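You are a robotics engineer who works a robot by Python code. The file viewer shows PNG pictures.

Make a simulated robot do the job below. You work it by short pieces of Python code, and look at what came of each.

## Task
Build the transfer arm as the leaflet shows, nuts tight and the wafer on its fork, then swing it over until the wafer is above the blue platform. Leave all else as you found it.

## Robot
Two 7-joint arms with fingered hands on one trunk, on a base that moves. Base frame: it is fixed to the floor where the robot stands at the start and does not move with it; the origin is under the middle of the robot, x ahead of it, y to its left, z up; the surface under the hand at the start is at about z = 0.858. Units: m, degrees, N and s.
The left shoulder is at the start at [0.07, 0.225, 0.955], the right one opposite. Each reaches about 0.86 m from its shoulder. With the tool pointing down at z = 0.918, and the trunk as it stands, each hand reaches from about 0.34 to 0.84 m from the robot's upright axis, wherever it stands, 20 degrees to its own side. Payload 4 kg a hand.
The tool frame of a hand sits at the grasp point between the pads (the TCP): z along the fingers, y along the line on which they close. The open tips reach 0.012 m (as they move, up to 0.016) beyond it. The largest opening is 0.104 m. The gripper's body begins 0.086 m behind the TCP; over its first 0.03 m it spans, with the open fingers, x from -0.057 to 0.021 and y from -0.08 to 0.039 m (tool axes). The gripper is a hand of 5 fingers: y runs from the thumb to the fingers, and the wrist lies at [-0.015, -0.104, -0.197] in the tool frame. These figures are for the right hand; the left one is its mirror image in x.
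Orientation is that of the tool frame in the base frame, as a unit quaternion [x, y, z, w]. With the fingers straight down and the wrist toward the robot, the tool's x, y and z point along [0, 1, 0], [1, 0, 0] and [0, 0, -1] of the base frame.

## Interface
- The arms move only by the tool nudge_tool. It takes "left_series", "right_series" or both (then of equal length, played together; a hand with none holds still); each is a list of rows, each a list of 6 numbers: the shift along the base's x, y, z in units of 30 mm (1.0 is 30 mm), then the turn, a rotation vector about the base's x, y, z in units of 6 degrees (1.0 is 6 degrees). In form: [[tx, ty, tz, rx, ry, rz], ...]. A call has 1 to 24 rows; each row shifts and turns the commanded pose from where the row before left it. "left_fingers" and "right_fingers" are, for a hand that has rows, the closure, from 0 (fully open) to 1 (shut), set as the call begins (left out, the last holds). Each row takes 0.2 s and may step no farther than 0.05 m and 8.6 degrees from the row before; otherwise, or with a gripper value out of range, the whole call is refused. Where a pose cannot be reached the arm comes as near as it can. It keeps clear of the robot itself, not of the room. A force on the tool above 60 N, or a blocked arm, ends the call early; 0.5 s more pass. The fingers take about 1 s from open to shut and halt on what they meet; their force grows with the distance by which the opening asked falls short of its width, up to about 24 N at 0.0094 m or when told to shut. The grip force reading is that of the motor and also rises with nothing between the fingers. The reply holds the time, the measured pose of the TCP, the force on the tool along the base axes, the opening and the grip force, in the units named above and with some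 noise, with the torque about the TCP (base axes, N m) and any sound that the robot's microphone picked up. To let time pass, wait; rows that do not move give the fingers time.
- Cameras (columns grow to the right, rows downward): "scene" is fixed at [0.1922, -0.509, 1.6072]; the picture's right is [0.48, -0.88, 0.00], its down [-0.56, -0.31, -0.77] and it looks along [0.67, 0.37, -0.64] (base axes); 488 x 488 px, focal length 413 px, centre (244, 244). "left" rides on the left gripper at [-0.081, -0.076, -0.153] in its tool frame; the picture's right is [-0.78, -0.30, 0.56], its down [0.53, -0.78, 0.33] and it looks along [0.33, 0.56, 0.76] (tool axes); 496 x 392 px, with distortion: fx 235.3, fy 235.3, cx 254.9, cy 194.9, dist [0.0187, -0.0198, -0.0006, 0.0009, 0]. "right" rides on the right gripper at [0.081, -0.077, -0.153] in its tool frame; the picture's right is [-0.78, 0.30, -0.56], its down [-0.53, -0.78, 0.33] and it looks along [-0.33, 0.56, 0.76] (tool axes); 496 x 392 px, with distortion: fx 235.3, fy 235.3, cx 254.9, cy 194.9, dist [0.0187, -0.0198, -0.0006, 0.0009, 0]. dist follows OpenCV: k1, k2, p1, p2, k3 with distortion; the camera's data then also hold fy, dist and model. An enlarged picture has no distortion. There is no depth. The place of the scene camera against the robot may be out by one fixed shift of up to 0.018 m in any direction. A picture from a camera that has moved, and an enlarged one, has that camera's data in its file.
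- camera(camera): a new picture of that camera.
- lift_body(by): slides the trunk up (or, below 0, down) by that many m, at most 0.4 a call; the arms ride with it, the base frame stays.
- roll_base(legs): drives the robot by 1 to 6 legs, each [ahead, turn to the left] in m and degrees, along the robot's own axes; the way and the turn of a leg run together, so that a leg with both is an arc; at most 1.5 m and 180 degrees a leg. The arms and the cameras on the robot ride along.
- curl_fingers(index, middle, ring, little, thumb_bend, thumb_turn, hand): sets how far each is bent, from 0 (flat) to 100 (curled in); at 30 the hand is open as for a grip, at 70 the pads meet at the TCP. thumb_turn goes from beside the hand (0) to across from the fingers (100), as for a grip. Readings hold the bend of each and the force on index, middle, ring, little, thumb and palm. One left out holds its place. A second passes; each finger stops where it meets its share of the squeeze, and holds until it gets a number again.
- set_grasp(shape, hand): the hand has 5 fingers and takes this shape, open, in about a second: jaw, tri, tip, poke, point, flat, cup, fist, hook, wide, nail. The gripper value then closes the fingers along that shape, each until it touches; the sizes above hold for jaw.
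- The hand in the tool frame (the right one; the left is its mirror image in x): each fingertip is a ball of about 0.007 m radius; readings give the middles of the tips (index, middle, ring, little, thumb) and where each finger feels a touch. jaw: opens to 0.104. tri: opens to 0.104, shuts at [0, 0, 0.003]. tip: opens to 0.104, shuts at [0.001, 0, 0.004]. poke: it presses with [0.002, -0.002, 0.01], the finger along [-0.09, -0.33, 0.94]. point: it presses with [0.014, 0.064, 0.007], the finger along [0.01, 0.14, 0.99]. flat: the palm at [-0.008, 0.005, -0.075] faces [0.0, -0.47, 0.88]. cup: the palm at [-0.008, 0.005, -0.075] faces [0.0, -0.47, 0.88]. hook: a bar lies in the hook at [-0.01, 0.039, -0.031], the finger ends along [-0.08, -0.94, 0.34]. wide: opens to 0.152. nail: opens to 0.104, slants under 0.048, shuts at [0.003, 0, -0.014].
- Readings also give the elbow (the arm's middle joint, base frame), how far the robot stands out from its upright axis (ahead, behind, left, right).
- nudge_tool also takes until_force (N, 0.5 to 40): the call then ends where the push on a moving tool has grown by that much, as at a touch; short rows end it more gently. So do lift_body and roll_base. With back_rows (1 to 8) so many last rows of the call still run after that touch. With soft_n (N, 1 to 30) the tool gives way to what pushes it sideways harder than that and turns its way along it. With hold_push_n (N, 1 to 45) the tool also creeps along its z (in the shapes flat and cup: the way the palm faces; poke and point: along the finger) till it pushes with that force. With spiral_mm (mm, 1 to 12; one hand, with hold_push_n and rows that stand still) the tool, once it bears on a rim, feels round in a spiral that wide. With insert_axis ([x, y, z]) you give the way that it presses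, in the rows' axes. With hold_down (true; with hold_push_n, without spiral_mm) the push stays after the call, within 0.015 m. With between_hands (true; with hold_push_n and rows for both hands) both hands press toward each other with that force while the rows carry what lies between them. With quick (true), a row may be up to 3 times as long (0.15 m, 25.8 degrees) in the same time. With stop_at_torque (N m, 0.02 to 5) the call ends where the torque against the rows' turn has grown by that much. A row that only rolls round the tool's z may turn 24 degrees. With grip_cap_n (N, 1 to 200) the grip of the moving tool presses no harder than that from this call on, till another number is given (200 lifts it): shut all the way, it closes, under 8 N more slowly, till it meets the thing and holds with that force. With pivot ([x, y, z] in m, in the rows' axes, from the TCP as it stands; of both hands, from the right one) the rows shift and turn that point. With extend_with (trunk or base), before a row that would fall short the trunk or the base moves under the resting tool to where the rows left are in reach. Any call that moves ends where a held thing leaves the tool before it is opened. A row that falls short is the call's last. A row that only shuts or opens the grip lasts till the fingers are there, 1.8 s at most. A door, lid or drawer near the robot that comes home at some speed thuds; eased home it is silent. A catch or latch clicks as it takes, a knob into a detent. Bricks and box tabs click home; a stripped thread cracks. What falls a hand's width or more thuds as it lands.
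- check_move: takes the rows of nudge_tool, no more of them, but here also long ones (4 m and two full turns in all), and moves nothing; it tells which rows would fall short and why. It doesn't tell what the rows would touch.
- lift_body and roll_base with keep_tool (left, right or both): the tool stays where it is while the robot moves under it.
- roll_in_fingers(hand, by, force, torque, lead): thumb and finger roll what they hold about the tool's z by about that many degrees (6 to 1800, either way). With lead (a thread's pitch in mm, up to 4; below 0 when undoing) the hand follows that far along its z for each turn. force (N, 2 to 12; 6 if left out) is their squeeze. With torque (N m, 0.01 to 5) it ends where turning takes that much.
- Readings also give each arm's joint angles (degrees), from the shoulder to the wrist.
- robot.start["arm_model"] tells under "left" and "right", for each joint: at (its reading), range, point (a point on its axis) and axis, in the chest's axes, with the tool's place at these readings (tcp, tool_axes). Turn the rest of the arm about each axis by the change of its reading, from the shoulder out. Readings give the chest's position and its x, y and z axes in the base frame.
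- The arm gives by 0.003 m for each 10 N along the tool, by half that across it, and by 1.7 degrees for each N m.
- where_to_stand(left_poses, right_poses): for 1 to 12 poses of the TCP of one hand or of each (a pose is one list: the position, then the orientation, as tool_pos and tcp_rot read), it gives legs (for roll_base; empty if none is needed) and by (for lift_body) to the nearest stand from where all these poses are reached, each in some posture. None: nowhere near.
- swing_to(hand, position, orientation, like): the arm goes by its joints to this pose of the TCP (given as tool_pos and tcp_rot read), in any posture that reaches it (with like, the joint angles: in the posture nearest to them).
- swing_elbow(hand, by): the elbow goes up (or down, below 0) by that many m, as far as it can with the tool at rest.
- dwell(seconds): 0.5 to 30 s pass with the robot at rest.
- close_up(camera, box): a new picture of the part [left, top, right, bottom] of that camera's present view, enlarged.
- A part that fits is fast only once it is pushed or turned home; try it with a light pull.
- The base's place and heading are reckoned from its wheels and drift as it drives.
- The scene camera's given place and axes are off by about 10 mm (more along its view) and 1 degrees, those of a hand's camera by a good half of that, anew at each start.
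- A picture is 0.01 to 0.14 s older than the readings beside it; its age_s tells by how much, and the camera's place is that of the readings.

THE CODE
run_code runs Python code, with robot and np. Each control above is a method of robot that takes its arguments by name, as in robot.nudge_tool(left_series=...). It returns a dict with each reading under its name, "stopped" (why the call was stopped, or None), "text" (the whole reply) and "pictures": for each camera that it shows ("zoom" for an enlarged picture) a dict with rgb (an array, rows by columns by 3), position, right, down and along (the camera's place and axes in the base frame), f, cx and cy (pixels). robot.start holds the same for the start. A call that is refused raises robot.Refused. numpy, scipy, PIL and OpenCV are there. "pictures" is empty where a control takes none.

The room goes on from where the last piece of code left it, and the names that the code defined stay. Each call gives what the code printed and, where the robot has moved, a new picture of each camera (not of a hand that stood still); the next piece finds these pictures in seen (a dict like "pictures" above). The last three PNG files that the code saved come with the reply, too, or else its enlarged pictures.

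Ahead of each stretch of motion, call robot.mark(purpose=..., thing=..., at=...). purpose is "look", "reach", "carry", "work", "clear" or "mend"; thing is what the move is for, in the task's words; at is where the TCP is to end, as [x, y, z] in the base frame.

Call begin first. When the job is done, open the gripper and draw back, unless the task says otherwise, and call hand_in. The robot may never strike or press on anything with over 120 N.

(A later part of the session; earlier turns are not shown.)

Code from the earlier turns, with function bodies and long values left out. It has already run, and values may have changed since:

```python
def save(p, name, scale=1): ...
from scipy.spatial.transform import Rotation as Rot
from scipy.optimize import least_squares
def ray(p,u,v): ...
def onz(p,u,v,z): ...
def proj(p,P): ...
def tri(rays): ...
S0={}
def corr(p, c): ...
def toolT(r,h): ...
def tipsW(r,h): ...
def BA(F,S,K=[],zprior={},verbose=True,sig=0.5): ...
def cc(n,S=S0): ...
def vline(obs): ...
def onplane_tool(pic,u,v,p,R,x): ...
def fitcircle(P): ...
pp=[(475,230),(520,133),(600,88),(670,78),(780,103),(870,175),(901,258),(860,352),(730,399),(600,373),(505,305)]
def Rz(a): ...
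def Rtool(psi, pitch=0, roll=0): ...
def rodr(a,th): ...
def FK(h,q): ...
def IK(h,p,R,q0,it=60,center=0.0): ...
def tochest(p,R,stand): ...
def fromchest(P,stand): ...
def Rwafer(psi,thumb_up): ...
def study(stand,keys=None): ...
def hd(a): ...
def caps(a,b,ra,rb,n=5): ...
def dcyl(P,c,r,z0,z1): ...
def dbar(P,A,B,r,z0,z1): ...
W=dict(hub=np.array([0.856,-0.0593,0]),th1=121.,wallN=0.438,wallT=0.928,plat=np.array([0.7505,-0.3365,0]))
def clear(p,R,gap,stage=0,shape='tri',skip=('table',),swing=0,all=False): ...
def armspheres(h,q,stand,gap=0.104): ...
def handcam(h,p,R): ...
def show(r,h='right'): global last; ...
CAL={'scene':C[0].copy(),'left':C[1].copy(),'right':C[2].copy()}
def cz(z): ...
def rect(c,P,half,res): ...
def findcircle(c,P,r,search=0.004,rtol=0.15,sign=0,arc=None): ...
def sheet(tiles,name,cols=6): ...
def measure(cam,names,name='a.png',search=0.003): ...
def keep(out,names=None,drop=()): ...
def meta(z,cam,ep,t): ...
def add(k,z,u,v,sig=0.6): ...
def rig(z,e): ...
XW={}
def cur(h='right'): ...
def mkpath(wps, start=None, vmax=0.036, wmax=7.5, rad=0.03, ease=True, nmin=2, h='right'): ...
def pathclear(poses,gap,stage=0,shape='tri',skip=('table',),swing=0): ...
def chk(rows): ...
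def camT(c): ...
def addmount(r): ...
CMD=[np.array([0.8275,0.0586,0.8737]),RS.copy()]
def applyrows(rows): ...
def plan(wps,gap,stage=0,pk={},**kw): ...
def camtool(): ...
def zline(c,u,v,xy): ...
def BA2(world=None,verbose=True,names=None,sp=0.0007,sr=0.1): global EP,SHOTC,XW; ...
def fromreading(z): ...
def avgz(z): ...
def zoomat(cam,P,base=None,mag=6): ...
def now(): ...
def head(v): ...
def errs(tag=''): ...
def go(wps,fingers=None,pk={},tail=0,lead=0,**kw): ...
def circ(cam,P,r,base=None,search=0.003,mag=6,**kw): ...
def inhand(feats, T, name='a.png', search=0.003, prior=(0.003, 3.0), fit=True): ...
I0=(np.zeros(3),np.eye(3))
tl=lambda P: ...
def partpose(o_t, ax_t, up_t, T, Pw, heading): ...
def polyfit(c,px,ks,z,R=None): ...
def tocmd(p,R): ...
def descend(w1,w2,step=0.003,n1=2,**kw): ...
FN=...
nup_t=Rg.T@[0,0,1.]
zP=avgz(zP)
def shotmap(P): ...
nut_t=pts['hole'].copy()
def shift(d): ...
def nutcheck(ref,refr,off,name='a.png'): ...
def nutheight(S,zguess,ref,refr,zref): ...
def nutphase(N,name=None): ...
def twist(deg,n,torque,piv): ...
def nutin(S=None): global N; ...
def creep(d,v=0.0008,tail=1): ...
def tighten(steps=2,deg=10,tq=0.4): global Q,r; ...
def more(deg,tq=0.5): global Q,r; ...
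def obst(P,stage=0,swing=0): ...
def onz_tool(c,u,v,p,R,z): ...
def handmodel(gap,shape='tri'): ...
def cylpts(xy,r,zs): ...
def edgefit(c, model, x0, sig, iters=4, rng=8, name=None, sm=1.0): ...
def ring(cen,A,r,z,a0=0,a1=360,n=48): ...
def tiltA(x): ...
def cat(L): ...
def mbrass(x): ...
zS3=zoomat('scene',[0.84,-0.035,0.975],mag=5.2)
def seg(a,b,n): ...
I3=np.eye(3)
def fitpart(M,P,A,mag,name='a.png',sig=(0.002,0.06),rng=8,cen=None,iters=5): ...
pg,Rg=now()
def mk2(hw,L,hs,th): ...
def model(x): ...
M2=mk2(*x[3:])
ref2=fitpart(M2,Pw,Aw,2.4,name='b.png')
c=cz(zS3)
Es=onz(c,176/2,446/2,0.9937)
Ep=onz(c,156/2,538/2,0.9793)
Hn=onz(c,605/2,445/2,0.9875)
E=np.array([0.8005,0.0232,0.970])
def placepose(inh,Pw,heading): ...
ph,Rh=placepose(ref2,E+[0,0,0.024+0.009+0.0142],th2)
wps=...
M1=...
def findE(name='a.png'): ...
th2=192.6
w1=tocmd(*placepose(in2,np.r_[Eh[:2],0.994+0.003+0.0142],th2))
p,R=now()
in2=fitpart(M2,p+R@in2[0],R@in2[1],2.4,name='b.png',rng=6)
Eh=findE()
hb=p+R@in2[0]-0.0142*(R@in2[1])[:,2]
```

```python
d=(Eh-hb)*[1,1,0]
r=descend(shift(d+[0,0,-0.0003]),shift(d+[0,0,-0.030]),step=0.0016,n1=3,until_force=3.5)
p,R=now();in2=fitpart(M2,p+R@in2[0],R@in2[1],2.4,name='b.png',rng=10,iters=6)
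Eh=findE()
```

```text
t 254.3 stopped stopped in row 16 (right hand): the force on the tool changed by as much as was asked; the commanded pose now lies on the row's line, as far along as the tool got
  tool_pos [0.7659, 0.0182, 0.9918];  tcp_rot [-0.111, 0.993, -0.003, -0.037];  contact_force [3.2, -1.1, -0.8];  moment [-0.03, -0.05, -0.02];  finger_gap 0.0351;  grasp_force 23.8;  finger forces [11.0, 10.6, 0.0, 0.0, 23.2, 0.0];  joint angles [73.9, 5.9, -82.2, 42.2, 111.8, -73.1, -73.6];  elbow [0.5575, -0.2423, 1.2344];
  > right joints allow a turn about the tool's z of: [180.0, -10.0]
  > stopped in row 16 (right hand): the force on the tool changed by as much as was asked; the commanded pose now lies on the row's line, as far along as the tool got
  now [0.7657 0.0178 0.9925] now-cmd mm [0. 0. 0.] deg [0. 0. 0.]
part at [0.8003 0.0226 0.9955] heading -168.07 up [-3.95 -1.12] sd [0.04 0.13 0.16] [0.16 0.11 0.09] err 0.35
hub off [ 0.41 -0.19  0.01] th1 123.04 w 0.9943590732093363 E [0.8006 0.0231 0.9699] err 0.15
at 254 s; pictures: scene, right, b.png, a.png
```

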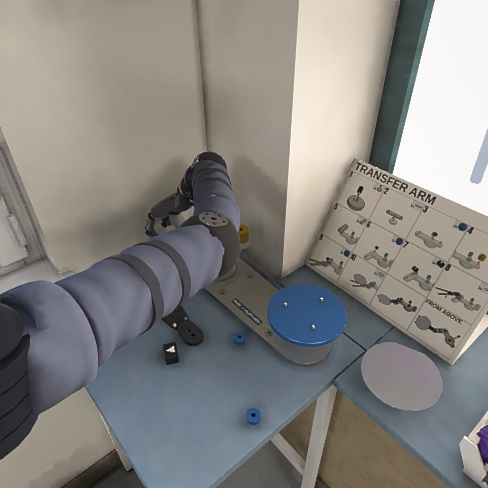

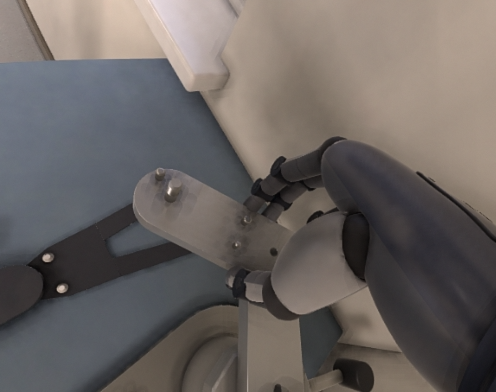

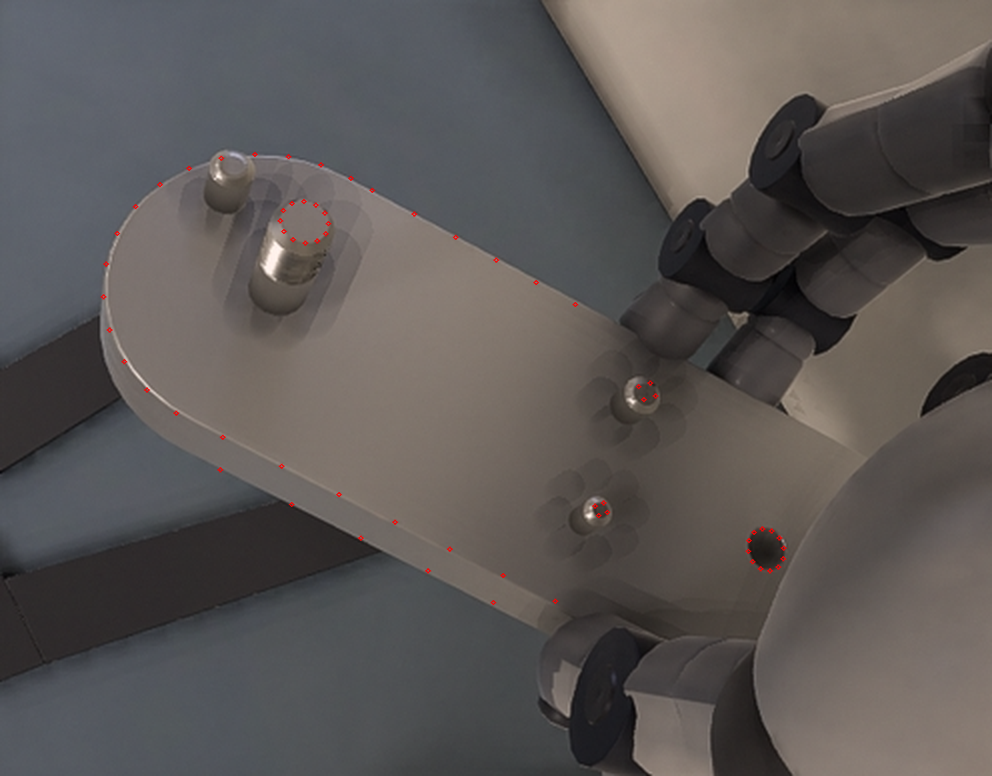

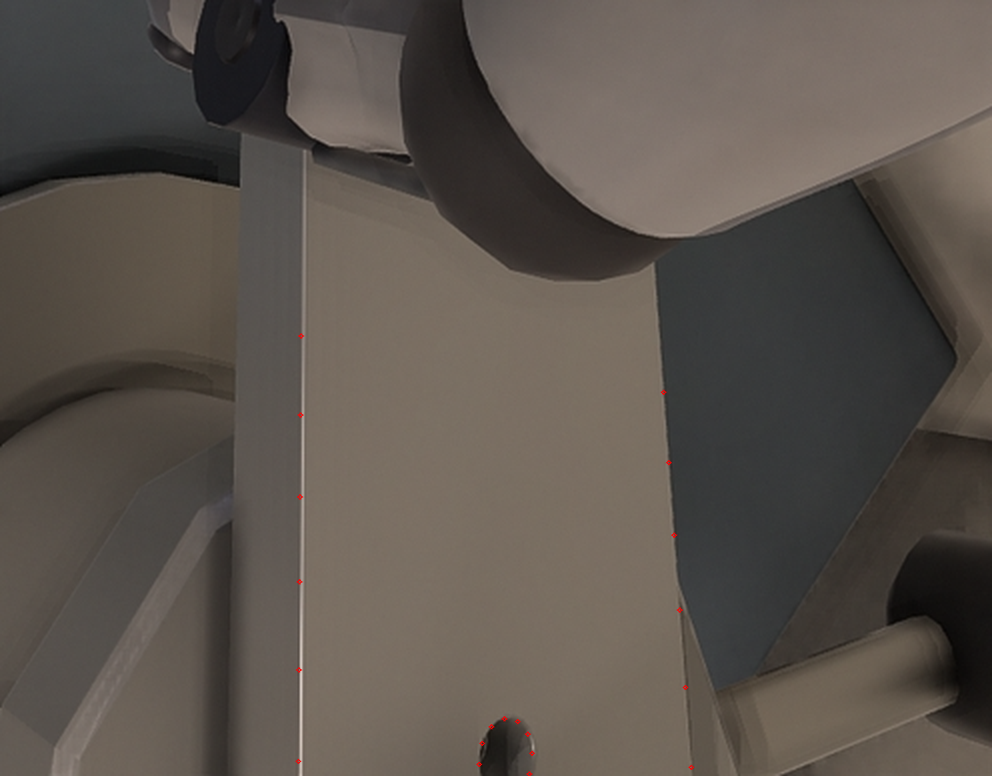

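```python
def level(inh,frac=1.0,extra=(0,0,0),depth=0.007,n=4,dhead=0,more=0):
    p,R=now();A=R@inh[1];P=p+R@inh[0]-depth*A[:,2]
    rv=np.cross(A[:,2],[0,0,1.])*frac+np.radians(-more)*A[:,1]+[0,0,np.radians(dhead)];Q=Rot.from_rotvec(rv).as_matrix()
    return tocmd(P+Q@(p-P)+np.array(extra),Q@R)
robot.mark(purpose='mend',thing='short link, levelled on its stud',at=now()[0].tolist())
w=level(in2,1.0,(0.0006,-0.0002,0),dhead=0.5,more=0.5)
r=go([w],pk=dict(vmax=0.002,wmax=1.3,ease=False),tail=2);print(r.get('right_mean force'))
p,R=now();in2=fitpart(M2,p+R@in2[0],R@in2[1],2.4,name='b.png',rng=10,iters=6)
```

```text
t 255.6 stopped None
  tool_pos [0.7652, 0.0179, 0.9942];  tcp_rot [-0.115, 0.99, -0.009, -0.077];  contact_force [1.0, -1.3, -2.1];  moment [0.0, -0.06, -0.03];  finger_gap 0.035;  grasp_force 24.2;  finger forces [11.1, 10.9, 0.0, 0.1, 23.0, 0.0];  joint angles [74.8, 0.2, -81.5, 30.2, 113.4, -79.9, -77.1];  elbow [0.5601, -0.2074, 1.2424];
  > right joints allow a turn about the tool's z of: [170.0, 0.0]
  now [0.7655 0.0176 0.9951] now-cmd mm [-1.3  0.1 -0.2] deg [ 0.02 -0.01  0.05]
[1.7, -0.82, -2.31]
part at [0.8002 0.0232 0.9943] heading -166.96 up [1.83 0.46] sd [0.04 0.11 0.15] [0.15 0.11 0.08] err 0.29
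at 256 s; pictures: scene, right, b.png
```

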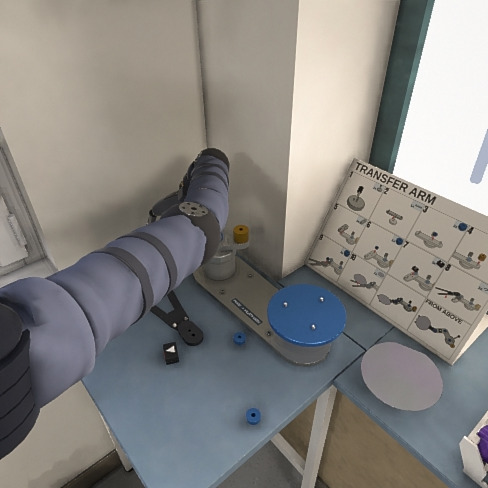

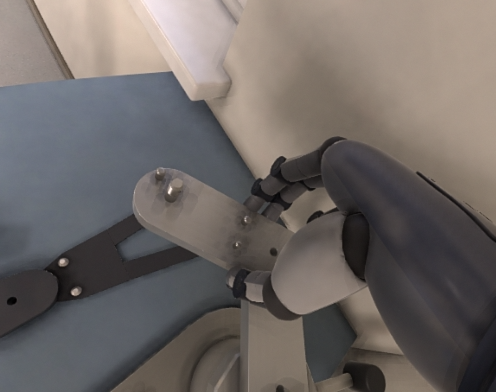

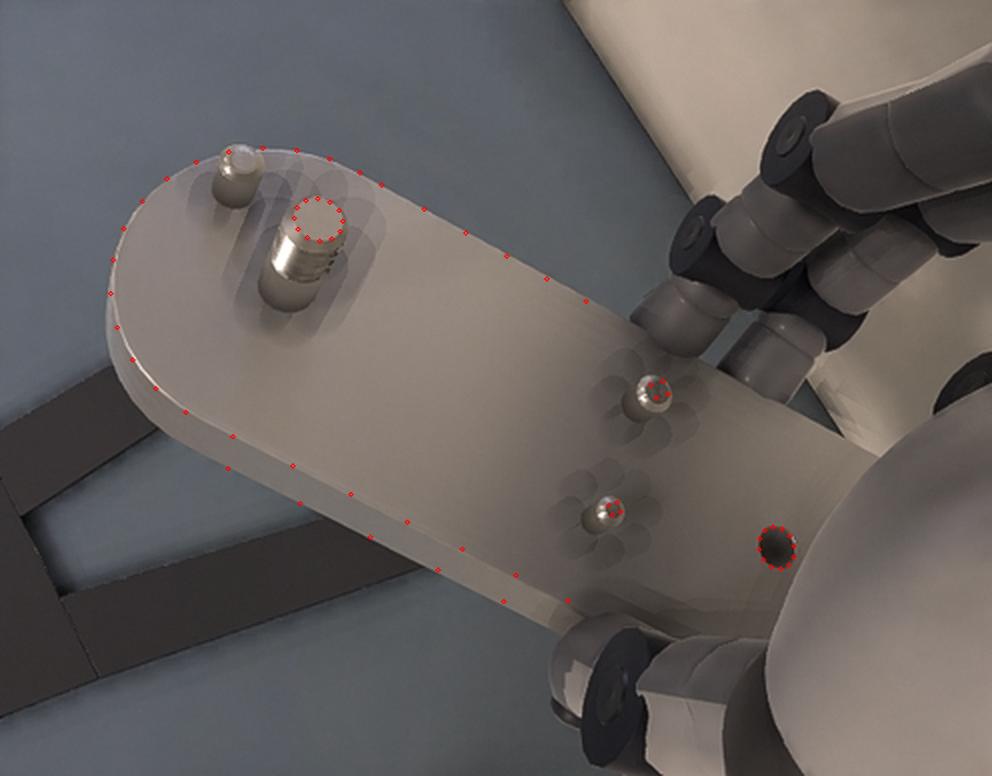

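```python
robot.mark(purpose='carry',thing='short link onto the elbow stud',at=(now()[0]-[0,0,0.011]).tolist())
r=descend(shift([0.0003,-0.0001,-0.0005]),shift([0.0004,-0.0001,-0.015]),step=0.0012,n1=1,until_force=4)
p,R=now();in2=fitpart(M2,p+R@in2[0],R@in2[1],2.4,name='b.png',rng=10,iters=6)
```

```text
t 259.0 stopped stopped in row 14 (right hand): the force on the tool changed by as much as was asked; the commanded pose now lies on the row's line, as far along as the tool got
  tool_pos [0.7663, 0.0178, 0.9827];  tcp_rot [-0.116, 0.99, -0.01, -0.076];  contact_force [-0.2, 0.9, -0.4];  moment [0.03, -0.05, -0.01];  finger_gap 0.035;  grasp_force 23.6;  finger forces [11.5, 11.5, 0.0, 0.1, 23.0, 0.1];  joint angles [73.9, -1.6, -81.0, 26.3, 112.9, -80.0, -79.6];  elbow [0.5556, -0.197, 1.2368];
  > right joints allow a turn about the tool's z of: [170.0, 0.0]
  > stopped in row 14 (right hand): the force on the tool changed by as much as was asked; the commanded pose now lies on the row's line, as far along as the tool got
  now [0.7661 0.0177 0.9831] now-cmd mm [0. 0. 0.] deg [0. 0. 0.]
part at [0.8004 0.0232 0.9837] heading -167.11 up [-0.09 -0.15] sd [0.05 0.13 0.16] [0.16 0.11 0.09] err 0.38
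at 259 s; pictures: scene, right, b.png
```

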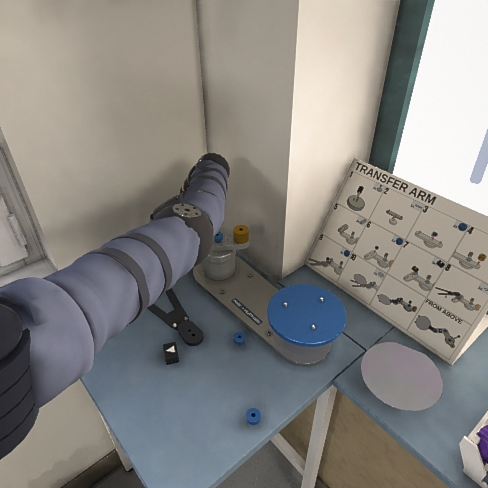

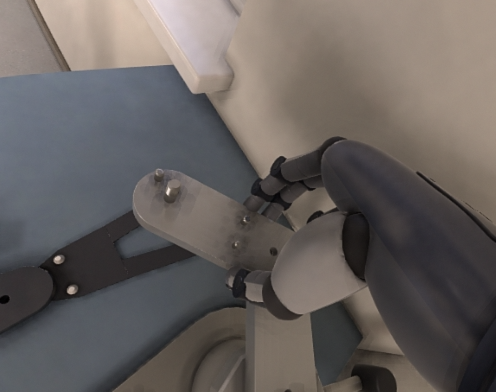

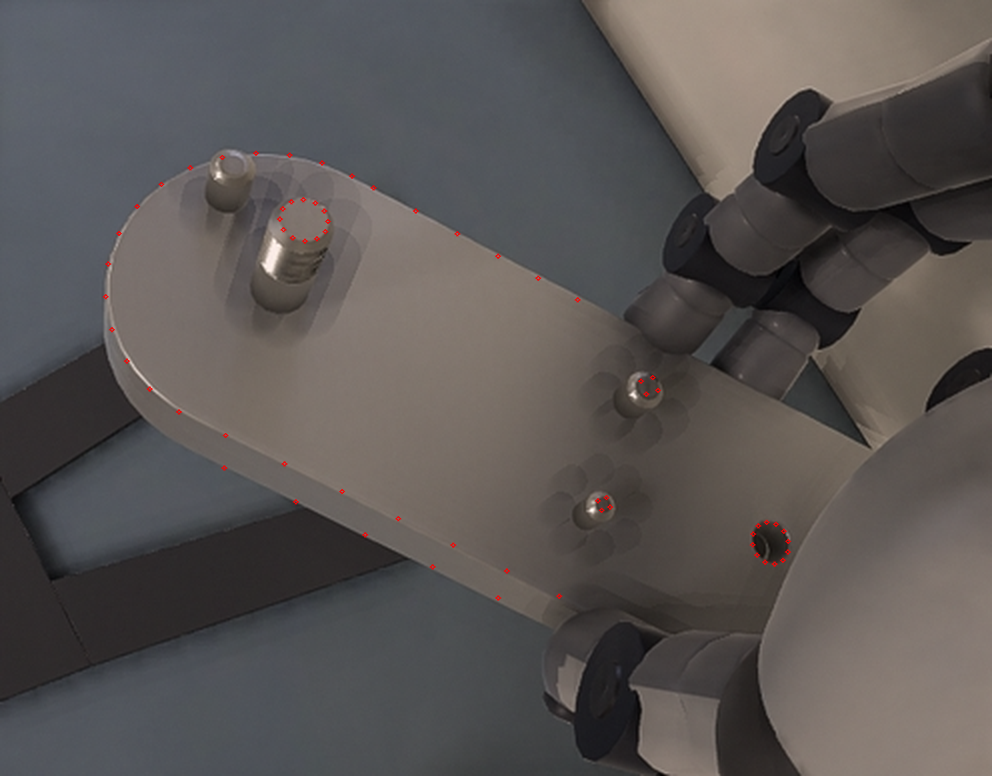

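```python
L2pose=(p+R@in2[0],R@in2[1])
cP=cz(zP);cS=corr(S0['s_plat'],CAL['scene'])
for nm_,a,b in [('pin1',(691,240),(571,180)),('pin2',(831,387),(768,152)),('pin3',(880,606),(723,302))]:
    print(nm_,tri([ray(cP,a[0]/2,a[1]/2),ray(cS,b[0]/2,b[1]/2)]))
pp_r=[(556,110),(570,96),(600,108),(660,160),(760,290),(850,440),(915,620),(556,160),(580,270),(640,420),(700,535)]
def f(x): return np.r_[[np.linalg.norm(onz(cS,u/2,v/2,x[3])[:2]-x[:2])-x[2] for u,v in pp],[0.3*(np.linalg.norm(onz(cP,u/2,v/2,x[3])[:2]-x[:2])-x[2]) for u,v in pp_r]]*1000
s=least_squares(f,[0.747,-0.337,0.079,0.963],x_scale=0.001,loss='soft_l1');print(s.x,np.round(s.fun,1))
for zb in(0.953,0.951,0.949): print(zb,[round(float(np.linalg.norm(onz(cP,u/2,v/2,zb)[:2]-s.x[:2])),4) for u,v in[(492,190),(500,260),(530,370),(565,455)]])
pA=XW['nutA'].copy();pA[2]=0.874
for psi in [20,30,45,60,75,90]: print(psi,clear(pA,Rtool(psi),0.044,4,'tip',all=True),clear(pA+[0,0,0.04],Rtool(psi),0.104,4,'tip',all=True))
```

```text
pin1 (array([ 0.7398, -0.2944,  0.9716]), [0.0004424561288563567, 0.0004424561288563062])
pin2 (array([ 0.7886, -0.3552,  0.9715]), [0.0005507530734873107, 0.0005507530734872815])
pin3 (array([ 0.7112, -0.3669,  0.9719]), [0.000542041744270392, 0.0005420417442703471])
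[ 0.745  -0.3398  0.079   0.9641] [ 0.6 -1.3 -0.2  0.7 -0.  -1.1 -0.1  1.1 -0.2 -1.8 -0.   0.8  0.5 -0.5 -1.2  0.6  4.   0.3  0.7  1.   0.8  0.2]
0.953 [0.0817, 0.083, 0.0847, 0.0843]
0.951 [0.0776, 0.0771, 0.0776, 0.0768]
0.949 [0.0742, 0.0717, 0.0706, 0.0694]
20 {'plate': 0.009, 'plat': -0.001} {'plate': 0.032, 'plat': 0.005}
30 {'plate': 0.013, 'plat': 0.003} {'plate': 0.032, 'plat': 0.01}
45 {'plate': 0.02, 'plat': 0.006} {'plate': 0.035, 'plat': 0.014}
60 {'plate': 0.028, 'plat': 0.009} {'plat': 0.017}
75 {'plate': 0.029, 'plat': 0.011} {'plat': 0.018}
90 {'plate': 0.022, 'plat': 0.01} {'plate': 0.037, 'plat': 0.009}
at 259 s; pictures: none, as the robot has not moved
```

```python
W['plat']=np.array([0.7463,-0.339,0]);W['th1']=122.9
robot.mark(purpose='clear',thing='short link',at=(CMD[0]+[0,0,0.05]).tolist())
rows=[[0,0,0.0005/0.03,0,0,0]]*2
r=robot.nudge_tool(right_series=rows,right_fingers=0.4);applyrows(rows);show(r);errs()
RA=Rtool(75)
wps=[(CMD[0]+[0,0,0.055],Rtool(103,0,-5)),([0.70,-0.14,1.02],Rtool(84)),(pA+[-0.004,0.008,0.09],RA),(pA+[0,0,0.04],RA)]
plan(wps,0.062,4)
robot.mark(purpose='reach',thing='second nut',at=pA.tolist())
r=go(wps,tail=1)
r=robot.set_grasp(shape='tip',hand='right');show(r);errs()
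oR=measure('right',['nutA','fk_big','fk_small','screw1'],'a.png',0.003)
zS3=zoomat('scene',[0.79,-0.02,0.985],mag=4.2);save(zS3,'c.png',2)
```

```text
t 260.7 stopped None
  tool_pos [0.7648, 0.0182, 0.9834];  tcp_rot [-0.116, 0.99, -0.01, -0.077];  contact_force [0.0, -0.3, 0.2];  moment [0.0, 0.02, -0.02];  finger_gap 0.0632;  grasp_force 0.0;  finger forces [0.0, 0.1, 0.0, 0.1, 0.0, 0.0];  joint angles [73.9, -1.3, -81.0, 27.1, 112.8, -80.0, -79.1];  elbow [0.5564, -0.2019, 1.2375];
  > right joints allow a turn about the tool's z of: [170.0, 0.0]
  now [0.7652 0.0183 0.984 ] now-cmd mm [-0.9  0.6 -0.2] deg [-0.01  0.03 -0.  ]
(0.0111, 'link2', 0, 12) every row is in reach
 12
t 263.9 stopped None
  tool_pos [0.6839, -0.2115, 0.9156];  tcp_rot [0.131, 0.991, 0.002, -0.001];  contact_force [0.8, -0.5, 0.8];  moment [-0.02, 0.02, -0.02];  finger_gap 0.0632;  grasp_force 0.1;  finger forces [0.1, 0.0, 0.0, 0.1, 0.1, 0.0];  joint angles [58.4, 52.3, -82.3, 87.1, 103.0, -45.8, -55.7];  elbow [0.4241, -0.4766, 1.2176];
  > right joints allow a turn about the tool's z of: [20.0, -140.0]
  now [ 0.6844 -0.2119  0.9157] now-cmd mm [-1.   2.7  1.7] deg [ 0.17  0.09 -0.06]
t 264.8 stopped None
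  tool_pos [0.684, -0.2115, 0.9159];  tcp_rot [0.131, 0.991, 0.002, -0.001];  contact_force [-0.5, 0.1, -0.5];  moment [0.04, 0.01, 0.01];  finger_gap 0.0981;  grasp_force 0.1;  finger forces [0.1, 0.0, 0.0, 0.0, 0.0, 0.0];  joint angles [58.4, 52.3, -82.3, 87.1, 103.0, -45.8, -55.7];  elbow [0.4241, -0.4766, 1.2176];
  now [ 0.6845 -0.2119  0.916 ] now-cmd mm [-0.9  2.7  2. ] deg [ 0.17  0.08 -0.07]
nutA [ 0.6855 -0.214   0.8758] d [0.1 0.6] r 4.29
fk_big [ 0.6447 -0.1189  0.8706] d [-0.1  0.8] r 4.18
fk_small [ 0.651  -0.1041  0.8706] d [-0.   0.8] r 3.18
screw1 [ 0.7888 -0.1071  0.8771] d [1.4 2.4] r 1.64
at 265 s; pictures: scene, right, a.png, c.png
```

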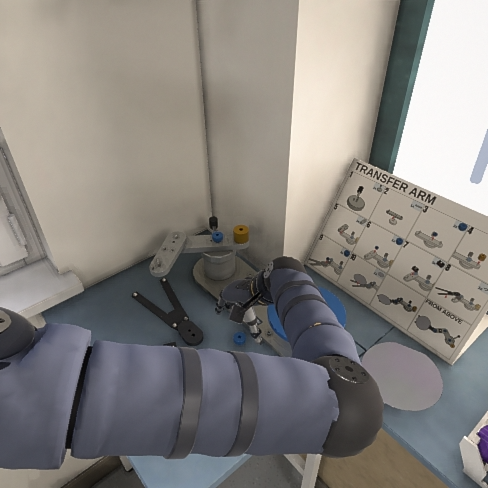

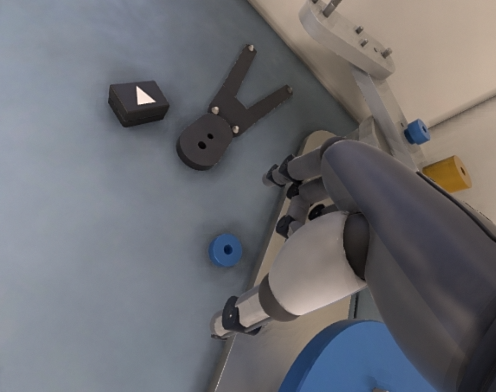

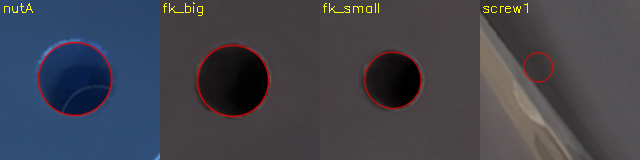

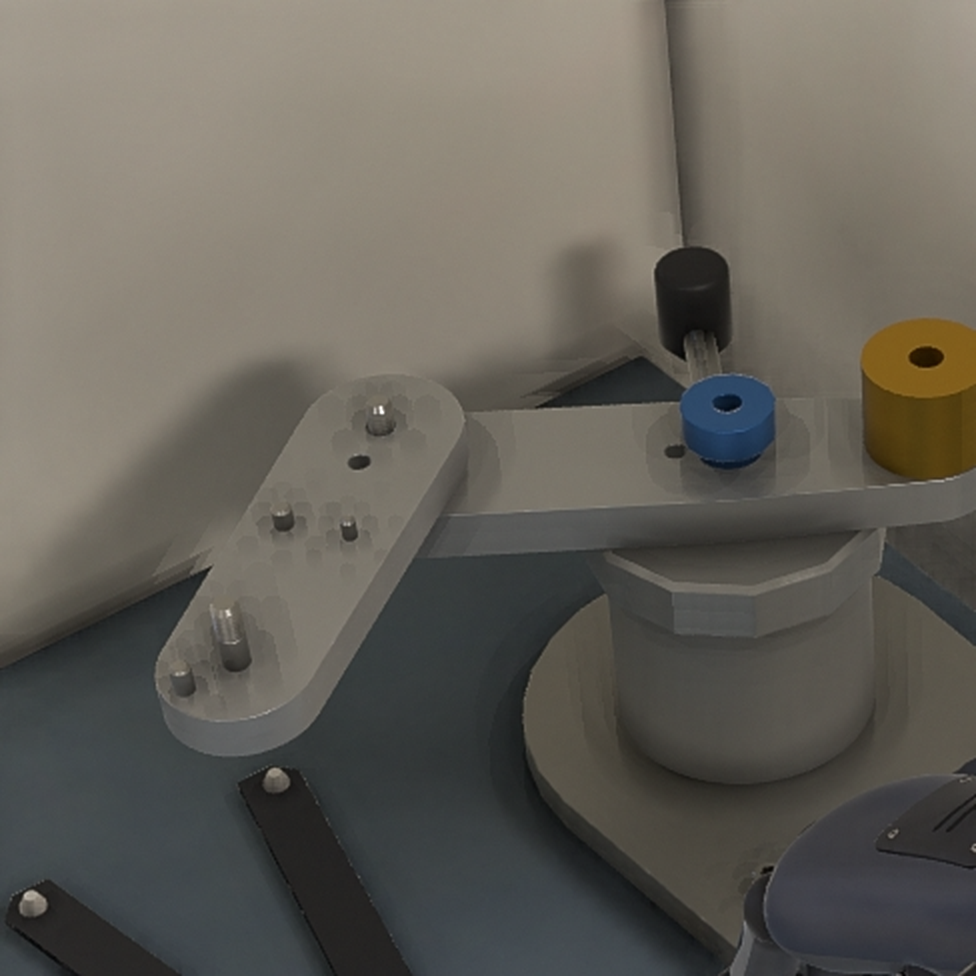

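```python
keep(oR,['nutA','fk_big','fk_small'])
zT=zoomat('right',[0.76,0.012,0.985],mag=4);save(zT,'c.png',2)
def picknut(P,R,off,fing=0.57):
    global r,pg,Rg,FN,nut_t,nup_t
    r=go([(np.r_[P[:2],0.874]-np.array(off),R)],fingers=fing,pk=dict(vmax=0.012),until_force=6)
    p,Rn=now();Q,_,vis,_,_=circ('right',np.r_[P[:2],0.876],0.00425,sign=1);t=Rn.T@(Q-p);print('nut in tool',t)
    if r['stopped'] or abs(t[0])>0.0022: return False
    r=robot.nudge_tool(right_series=[[0]*6],right_fingers=1.0,grip_cap_n=8);show(r);print(r['right_fingertips']);errs()
    pg,Rg=now();FN={'hole':(tl(Q),0.00425,dict(sign=1)),'rim':(tl(Q),0.0138,dict(rtol=0.04))}
    pts=inhand(FN,I0,fit=False);print(pts);nut_t=pts['hole'].copy();nup_t=Rg.T@[0,0,1.]
    FN={k:(nut_t,)+FN[k][1:] for k in FN};return True
ok=picknut(XW['nutA'],RA,[-0.0006,0.0013,0.0015])
```

```text
t 266.9 stopped None
  tool_pos [0.6874, -0.2147, 0.8714];  tcp_rot [0.131, 0.991, 0.002, -0.001];  contact_force [0.3, 0.9, 0.6];  moment [0.01, -0.01, -0.02];  finger_gap 0.0446;  grasp_force 0.0;  finger forces [0.0, 0.0, 0.0, 0.0, 0.0, 0.0];  joint angles [54.0, 49.0, -81.3, 80.6, 104.3, -44.0, -61.8];  elbow [0.4271, -0.4647, 1.1941];
  > right joints allow a turn about the tool's z of: [20.0, -130.0]
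  now [ 0.6876 -0.2145  0.8727] now-cmd mm [1.5 1.4 0.2] deg [ 0.23  0.02 -0.07]
nut in tool [ 0.0024 -0.0001 -0.0033]
at 267 s; pictures: scene, right, c.png
```

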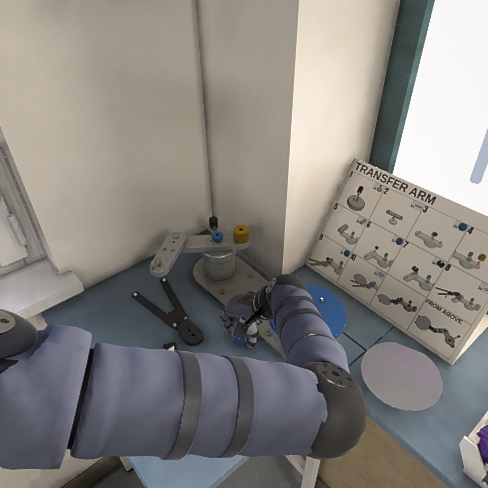

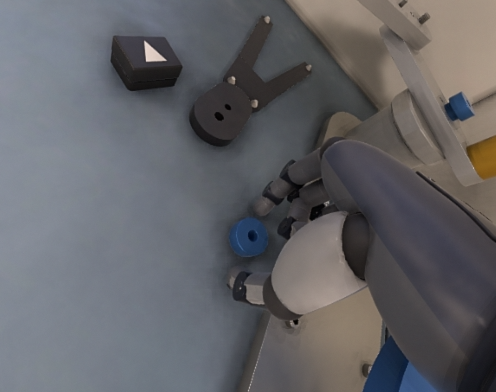

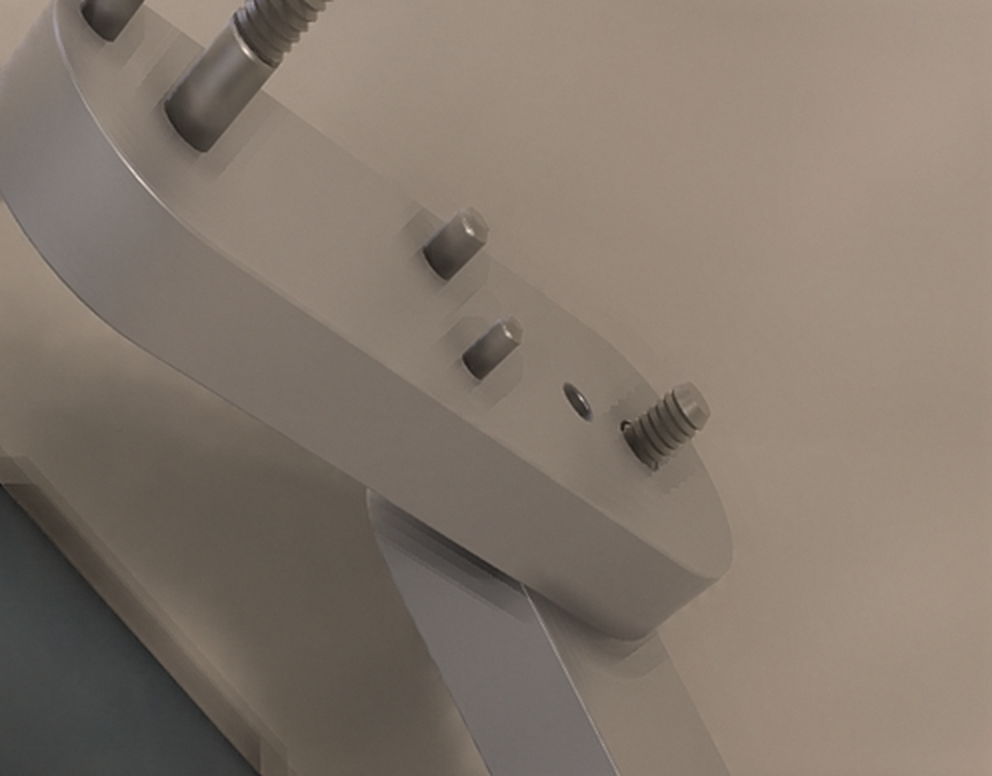

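```python
r=creep(now()[1]@[0.002,0,0]+[0,0,0.001],v=0.0009,tail=0)
def closenut(P):
    global r,pg,Rg,FN,nut_t,nup_t
    p,Rn=now();Q,_,vis,_,_=circ('right',np.r_[P[:2],0.876],0.00425,sign=1);t=Rn.T@(Q-p);print('nut in tool',t)
    if abs(t[0])>0.0022: return False
    r=robot.nudge_tool(right_series=[[0]*6],right_fingers=1.0,grip_cap_n=8);show(r);print(r['right_fingertips']);errs()
    pg,Rg=now();FN={'hole':(tl(Q),0.00425,dict(sign=1)),'rim':(tl(Q),0.0138,dict(rtol=0.04))}
    pts=inhand(FN,I0,fit=False);print(pts);nut_t=pts['hole'].copy();nup_t=Rg.T@[0,0,1.]
    FN={k:(nut_t,)+FN[k][1:] for k in FN};return True
ok=closenut(XW['nutA'])
c=cz(zT)
for nm_,u,v,xy in [('elbow stud top',694,402,E[:2]),('elbow base',640,446,E[:2]),('small',578,401,(E+0.016*hd(192.9))[:2]),('wrist base',188,124,(E+0.1*hd(192.9))[:2])]: print(nm_,zline(c,u,v,xy))
```

```text
t 267.8 stopped None
  tool_pos [0.6833, -0.2138, 0.8716];  tcp_rot [0.131, 0.991, 0.002, -0.001];  contact_force [-0.4, -0.3, -0.6];  moment [0.04, 0.0, 0.01];  finger_gap 0.0446;  grasp_force 0.0;  finger forces [0.0, 0.0, 0.0, 0.1, 0.1, 0.1];  joint angles [55.3, 49.6, -83.5, 81.7, 105.1, -42.8, -61.3];  elbow [0.4281, -0.4662, 1.1951];
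  > right joints allow a turn about the tool's z of: [20.0, -130.0]
  now [ 0.6837 -0.2145  0.8723] now-cmd mm [-0.4  0.9 -1.2] deg [ 0.13  0.02 -0.11]
nut in tool [-0.0004 -0.0001 -0.0037]
t 269.7 stopped None
  tool_pos [0.6834, -0.2139, 0.8716];  tcp_rot [0.131, 0.991, 0.002, -0.001];  contact_force [-0.3, 0.0, -0.5];  moment [-0.02, -0.01, 0.02];  finger_gap 0.0272;  grasp_force 7.5;  finger forces [6.5, 0.1, 0.1, 0.0, 6.5, 0.0];  joint angles [55.2, 49.6, -83.5, 81.6, 105.1, -42.8, -61.4];  elbow [0.4281, -0.4662, 1.1951];
  > right joints allow a turn about the tool's z of: [20.0, -130.0]
[[0.0001, 0.019, 0.0031], [-0.0078, -0.0024, -0.0527], [-0.0249, -0.0074, -0.0606], [-0.036, -0.0071, -0.0669], [0.0004, -0.0193, 0.0022]]
  now [ 0.6837 -0.2145  0.8723] now-cmd mm [-0.3  0.8 -1.2] deg [ 0.13  0.02 -0.1 ]
{'hole': array([-0.0006,  0.0005, -0.0037]), 'rim': array([-0.001 ,  0.0007, -0.0037])}
elbow stud top [0.8    0.0236 0.9934]
elbow base [0.8001 0.0235 0.985 ]
small [0.7842 0.0201 0.9844]
wrist base [0.7028 0.001  0.981 ]
at 270 s; pictures: scene, right, a.png
```

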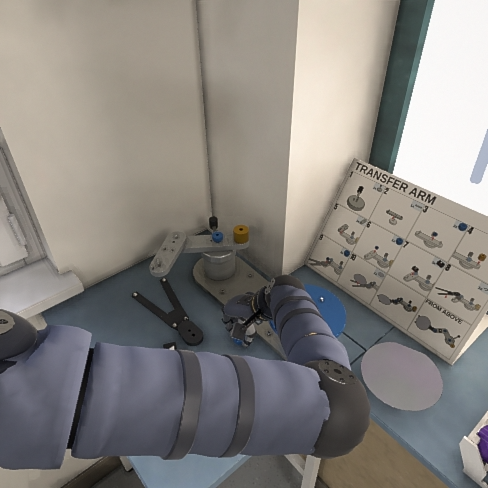

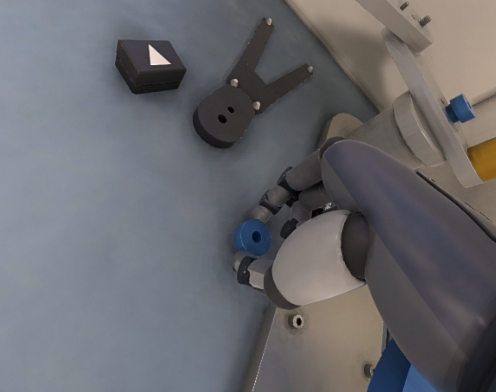

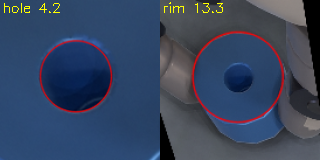

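```python
RH=Rz(-3)@Rg;ph=E+[0,0,0.024+0.018+0.007]-RH@nut_t
wps=[(CMD[0]+[-0.004,0.008,0.09],CMD[1]),([0.735,-0.08,1.035],RH),(ph+[-0.008,-0.014,0.014],RH),(ph,RH)]
plan(wps,0.028,4,shape='tip')
robot.mark(purpose='carry',thing='second nut onto the elbow stud',at=(ph-[0,0,0.012]).tolist())
r=go(wps,pk=dict(vmax=0.03),tail=1)
def nutmodel(x,a0):
    A=tiltA(x[3:5]);L=[ring(x[:3],A,0.00428,0,n=24)];P=[];Tn=[]
    V=np.array([0.014*hd(np.degrees(x[5])+k*360/14) for k in range(15)])
    for k in range(14):
        t_=(V[k+1]-V[k])/np.linalg.norm(V[k+1]-V[k]);da=(head(V[k]+V[k+1])-np.degrees(x[5])+x[6]-a0+180)%360-180
        for s_ in(0.25,0.5,0.75):
            q=V[k]*(1-s_)+V[k+1]*s_
            if abs(da)>80: P.append(q+[0,0,-0.0003]);Tn.append(t_)
            elif -75<da<35: P.append(q*0.985);Tn.append(t_);P.append(q+[0,0,-0.0118]);Tn.append(t_)
    L.append((x[:3]+np.array(P)@A.T,np.array(Tn)@A.T));return cat(L)
def fitnut(P,name='a.png'):
    z=zoomat('right',P-[0,0,0.008],mag=5);c=cz(z);a0=head(c['position']-P)
    Q,_,_=findcircle(c,P,0.00425,0.003,sign=1);ph_=nutphase(Q)[0]
    x,sd,e=edgefit(c,lambda x:nutmodel(np.r_[x,ph_],a0),np.r_[Q,0,0,np.radians(ph_)],[.0015]*3+[.08]*3,name=name,iters=4,rng=7)
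    A=tiltA(x[3:5]);print('nut top',x[:3],'up',np.round(np.degrees(A[:2,2]),1),'phase %.1f'%np.degrees(x[5]),'sd',np.round(sd[:3]*1000,2),'err %.2f'%e);return x[:3],A
p,R=now();Nt,An=fitnut(p+R@nut_t);print('in tool',R.T@(Nt-p),nut_t)
ref2s=E+0.016*hd(192.9);ref2s[2]=0.9844
Qs,rr,v1,_,_=circ('right',ref2s,0.00325,sign=1);Qn,_,v2,_,_=circ('right',[0.8547,-0.0605,0.9875],0.00425,sign=1);sheet([v1,v2],'b.png')
print('stud by small hole',Qs-0.016*hd(192.9),'by nut1',Qn+0.1*hd(122.9))
```

```text
(0.0168, 'link1', 11, 12) every row is in reach
 12
t 272.9 stopped None
  tool_pos [0.799, 0.0218, 1.016];  tcp_rot [0.155, 0.988, 0.0, -0.002];  contact_force [-0.7, 0.2, 1.2];  moment [-0.01, 0.0, 0.02];  finger_gap 0.0265;  grasp_force 8.0;  finger forces [6.4, 0.1, 0.0, 0.1, 6.4, 0.1];  joint angles [74.9, 14.1, -83.2, 60.5, 95.6, -53.2, -33.7];  elbow [0.5505, -0.2901, 1.2413];
  > right joints allow a turn about the tool's z of: [140.0, -30.0]
  now [0.798  0.0223 1.0158] now-cmd mm [-1.8 -0.6  0.5] deg [-0.1   0.28  0.27]
nut top [0.8001 0.0234 1.0173] up [-0.  1.] phase 4.5 sd [0.21 0.11 0.33] err 0.35
in tool [-0.0016  0.0017 -0.0015] [-0.0006  0.0005 -0.0037]
stud by small hole [0.7999 0.0225 0.9844] by nut1 [0.7993 0.0225 0.9875]
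at 273 s; pictures: scene, right, a.png, b.png
```

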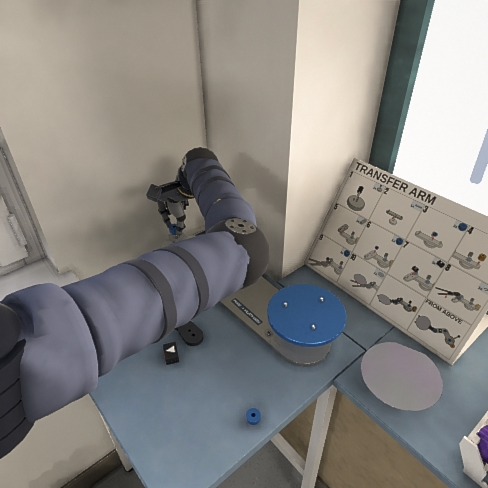

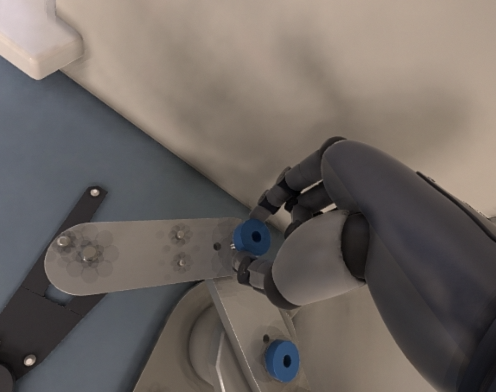

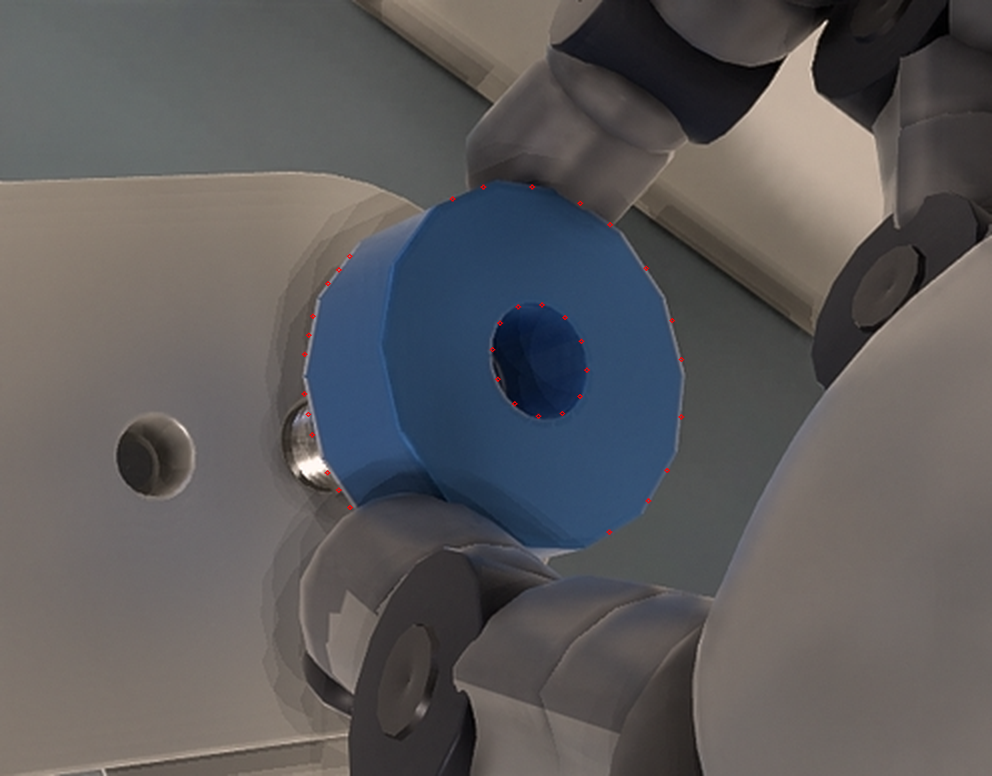

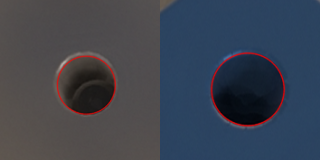

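```python
r=descend(shift([0.0001,-0.0001,-0.001]),shift([0.0001,-0.0001,-0.018]),step=0.001,n1=1,until_force=3)
p,R=now();Nt,An=fitnut(p+R@[-0.001,0.001,-0.0027]);print('in tool',R.T@(Nt-p))
Qs,rr,v1,_,_=circ('right',ref2s,0.00325,sign=1);print('stud',Qs-0.016*hd(192.9))
```

```text
t 277.0 stopped stopped in row 18 (right hand): the force on the tool changed by as much as was asked; the commanded pose now lies on the row's line, as far along as the tool got
  tool_pos [0.7993, 0.0249, 1.0019];  tcp_rot [0.155, 0.988, 0.001, -0.001];  contact_force [0.8, 0.1, 0.6];  moment [0.02, -0.03, 0.03];  finger_gap 0.0264;  grasp_force 8.6;  finger forces [6.5, 0.1, 0.0, 0.0, 6.7, 0.1];  joint angles [73.5, 13.6, -83.0, 59.1, 95.2, -52.4, -35.0];  elbow [0.5496, -0.2857, 1.2353];
  > right joints allow a turn about the tool's z of: [140.0, -30.0]
  > stopped in row 18 (right hand): the force on the tool changed by as much as was asked; the commanded pose now lies on the row's line, as far along as the tool got
  now [0.7992 0.0233 1.0032] now-cmd mm [0. 0. 0.] deg [0. 0. 0.]
nut top [0.8014 0.024  1.0049] up [-1.7 -1.2] phase 6.2 sd [0.15 0.09 0.25] err 0.33
in tool [-0.0019  0.0013 -0.0017]
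stud [0.7999 0.0233 0.9844]
at 277 s; pictures: scene, right, a.png
```

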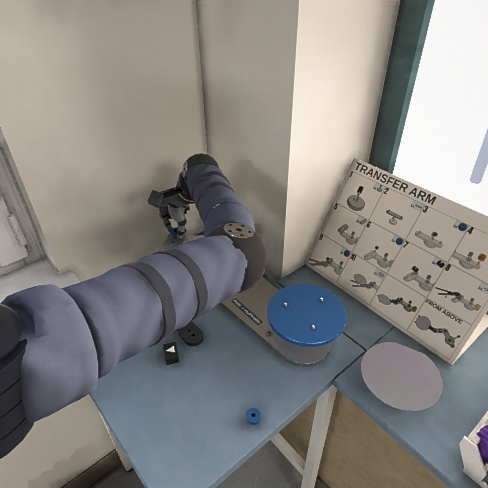

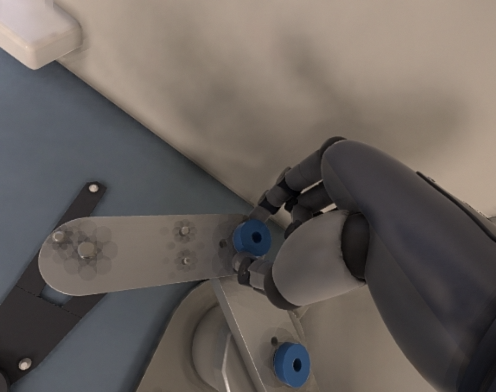

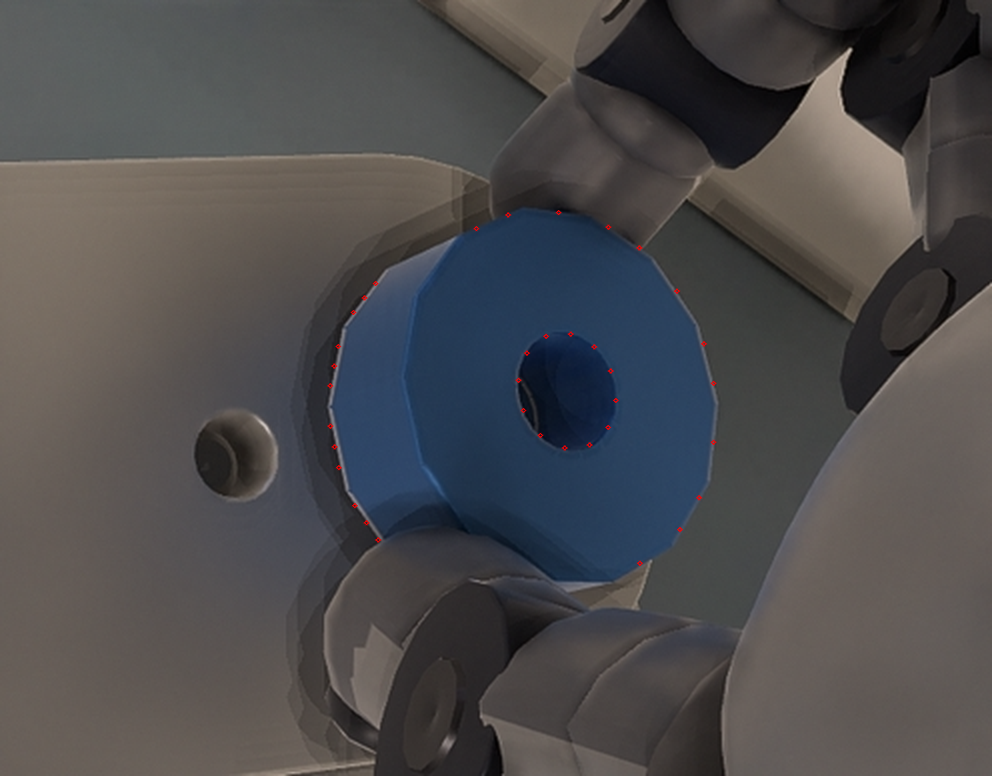

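```python
robot.mark(purpose='work',thing='second nut, screwed tight',at=(CMD[0]-[0,0,0.004]).tolist())
r=robot.roll_in_fingers(hand='right',by=1400,force=9,torque=0.08,lead=1.25);show(r);print(r['right_fingertips']);errs();CMD[:]=now()
ref2s[2]=0.984
N=nutheight(ref2s-0.016*hd(192.9),1.002,ref2s,0.00325,0.984);print(nutphase(N),now()[1].T@(N-now()[0]))
```

```text
t 326.6 stopped the twist at the wrist rose to the torque asked for
  tool_pos [0.7993, 0.0227, 0.9992];  tcp_rot [0.159, 0.987, 0.0, -0.002];  contact_force [-0.1, -0.4, 0.4];  moment [0.0, 0.01, -0.02];  finger_gap 0.035;  grasp_force 0.0;  finger forces [0.1, 0.0, 0.0, 0.1, 0.0, 0.0];  joint angles [73.2, 13.6, -83.1, 59.0, 94.8, -51.9, -34.7];  elbow [0.5495, -0.2842, 1.2331];
  > fingers rolled: 1139.0
  > strokes: 25
  > stopped: the twist at the wrist rose to the torque asked for
[[-0.0001, 0.0232, 0.0046], [-0.0076, -0.0042, -0.0521], [-0.025, -0.0044, -0.0599], [-0.0369, -0.0073, -0.0648], [0.0001, -0.0239, 0.0022]]
  now [0.799  0.0228 0.9995] now-cmd mm [-0.2 -0.6 -3.6] deg [-0.07  0.08 -0.48]
nut top [0.8003 0.0233 1.0016] off axis [ 0.01 -0.03] above link mm 17.57
(np.float64(5.5), np.float64(0.014)) [-0.001   0.0009 -0.0021]
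at 327 s; pictures: scene, right, a.png
```

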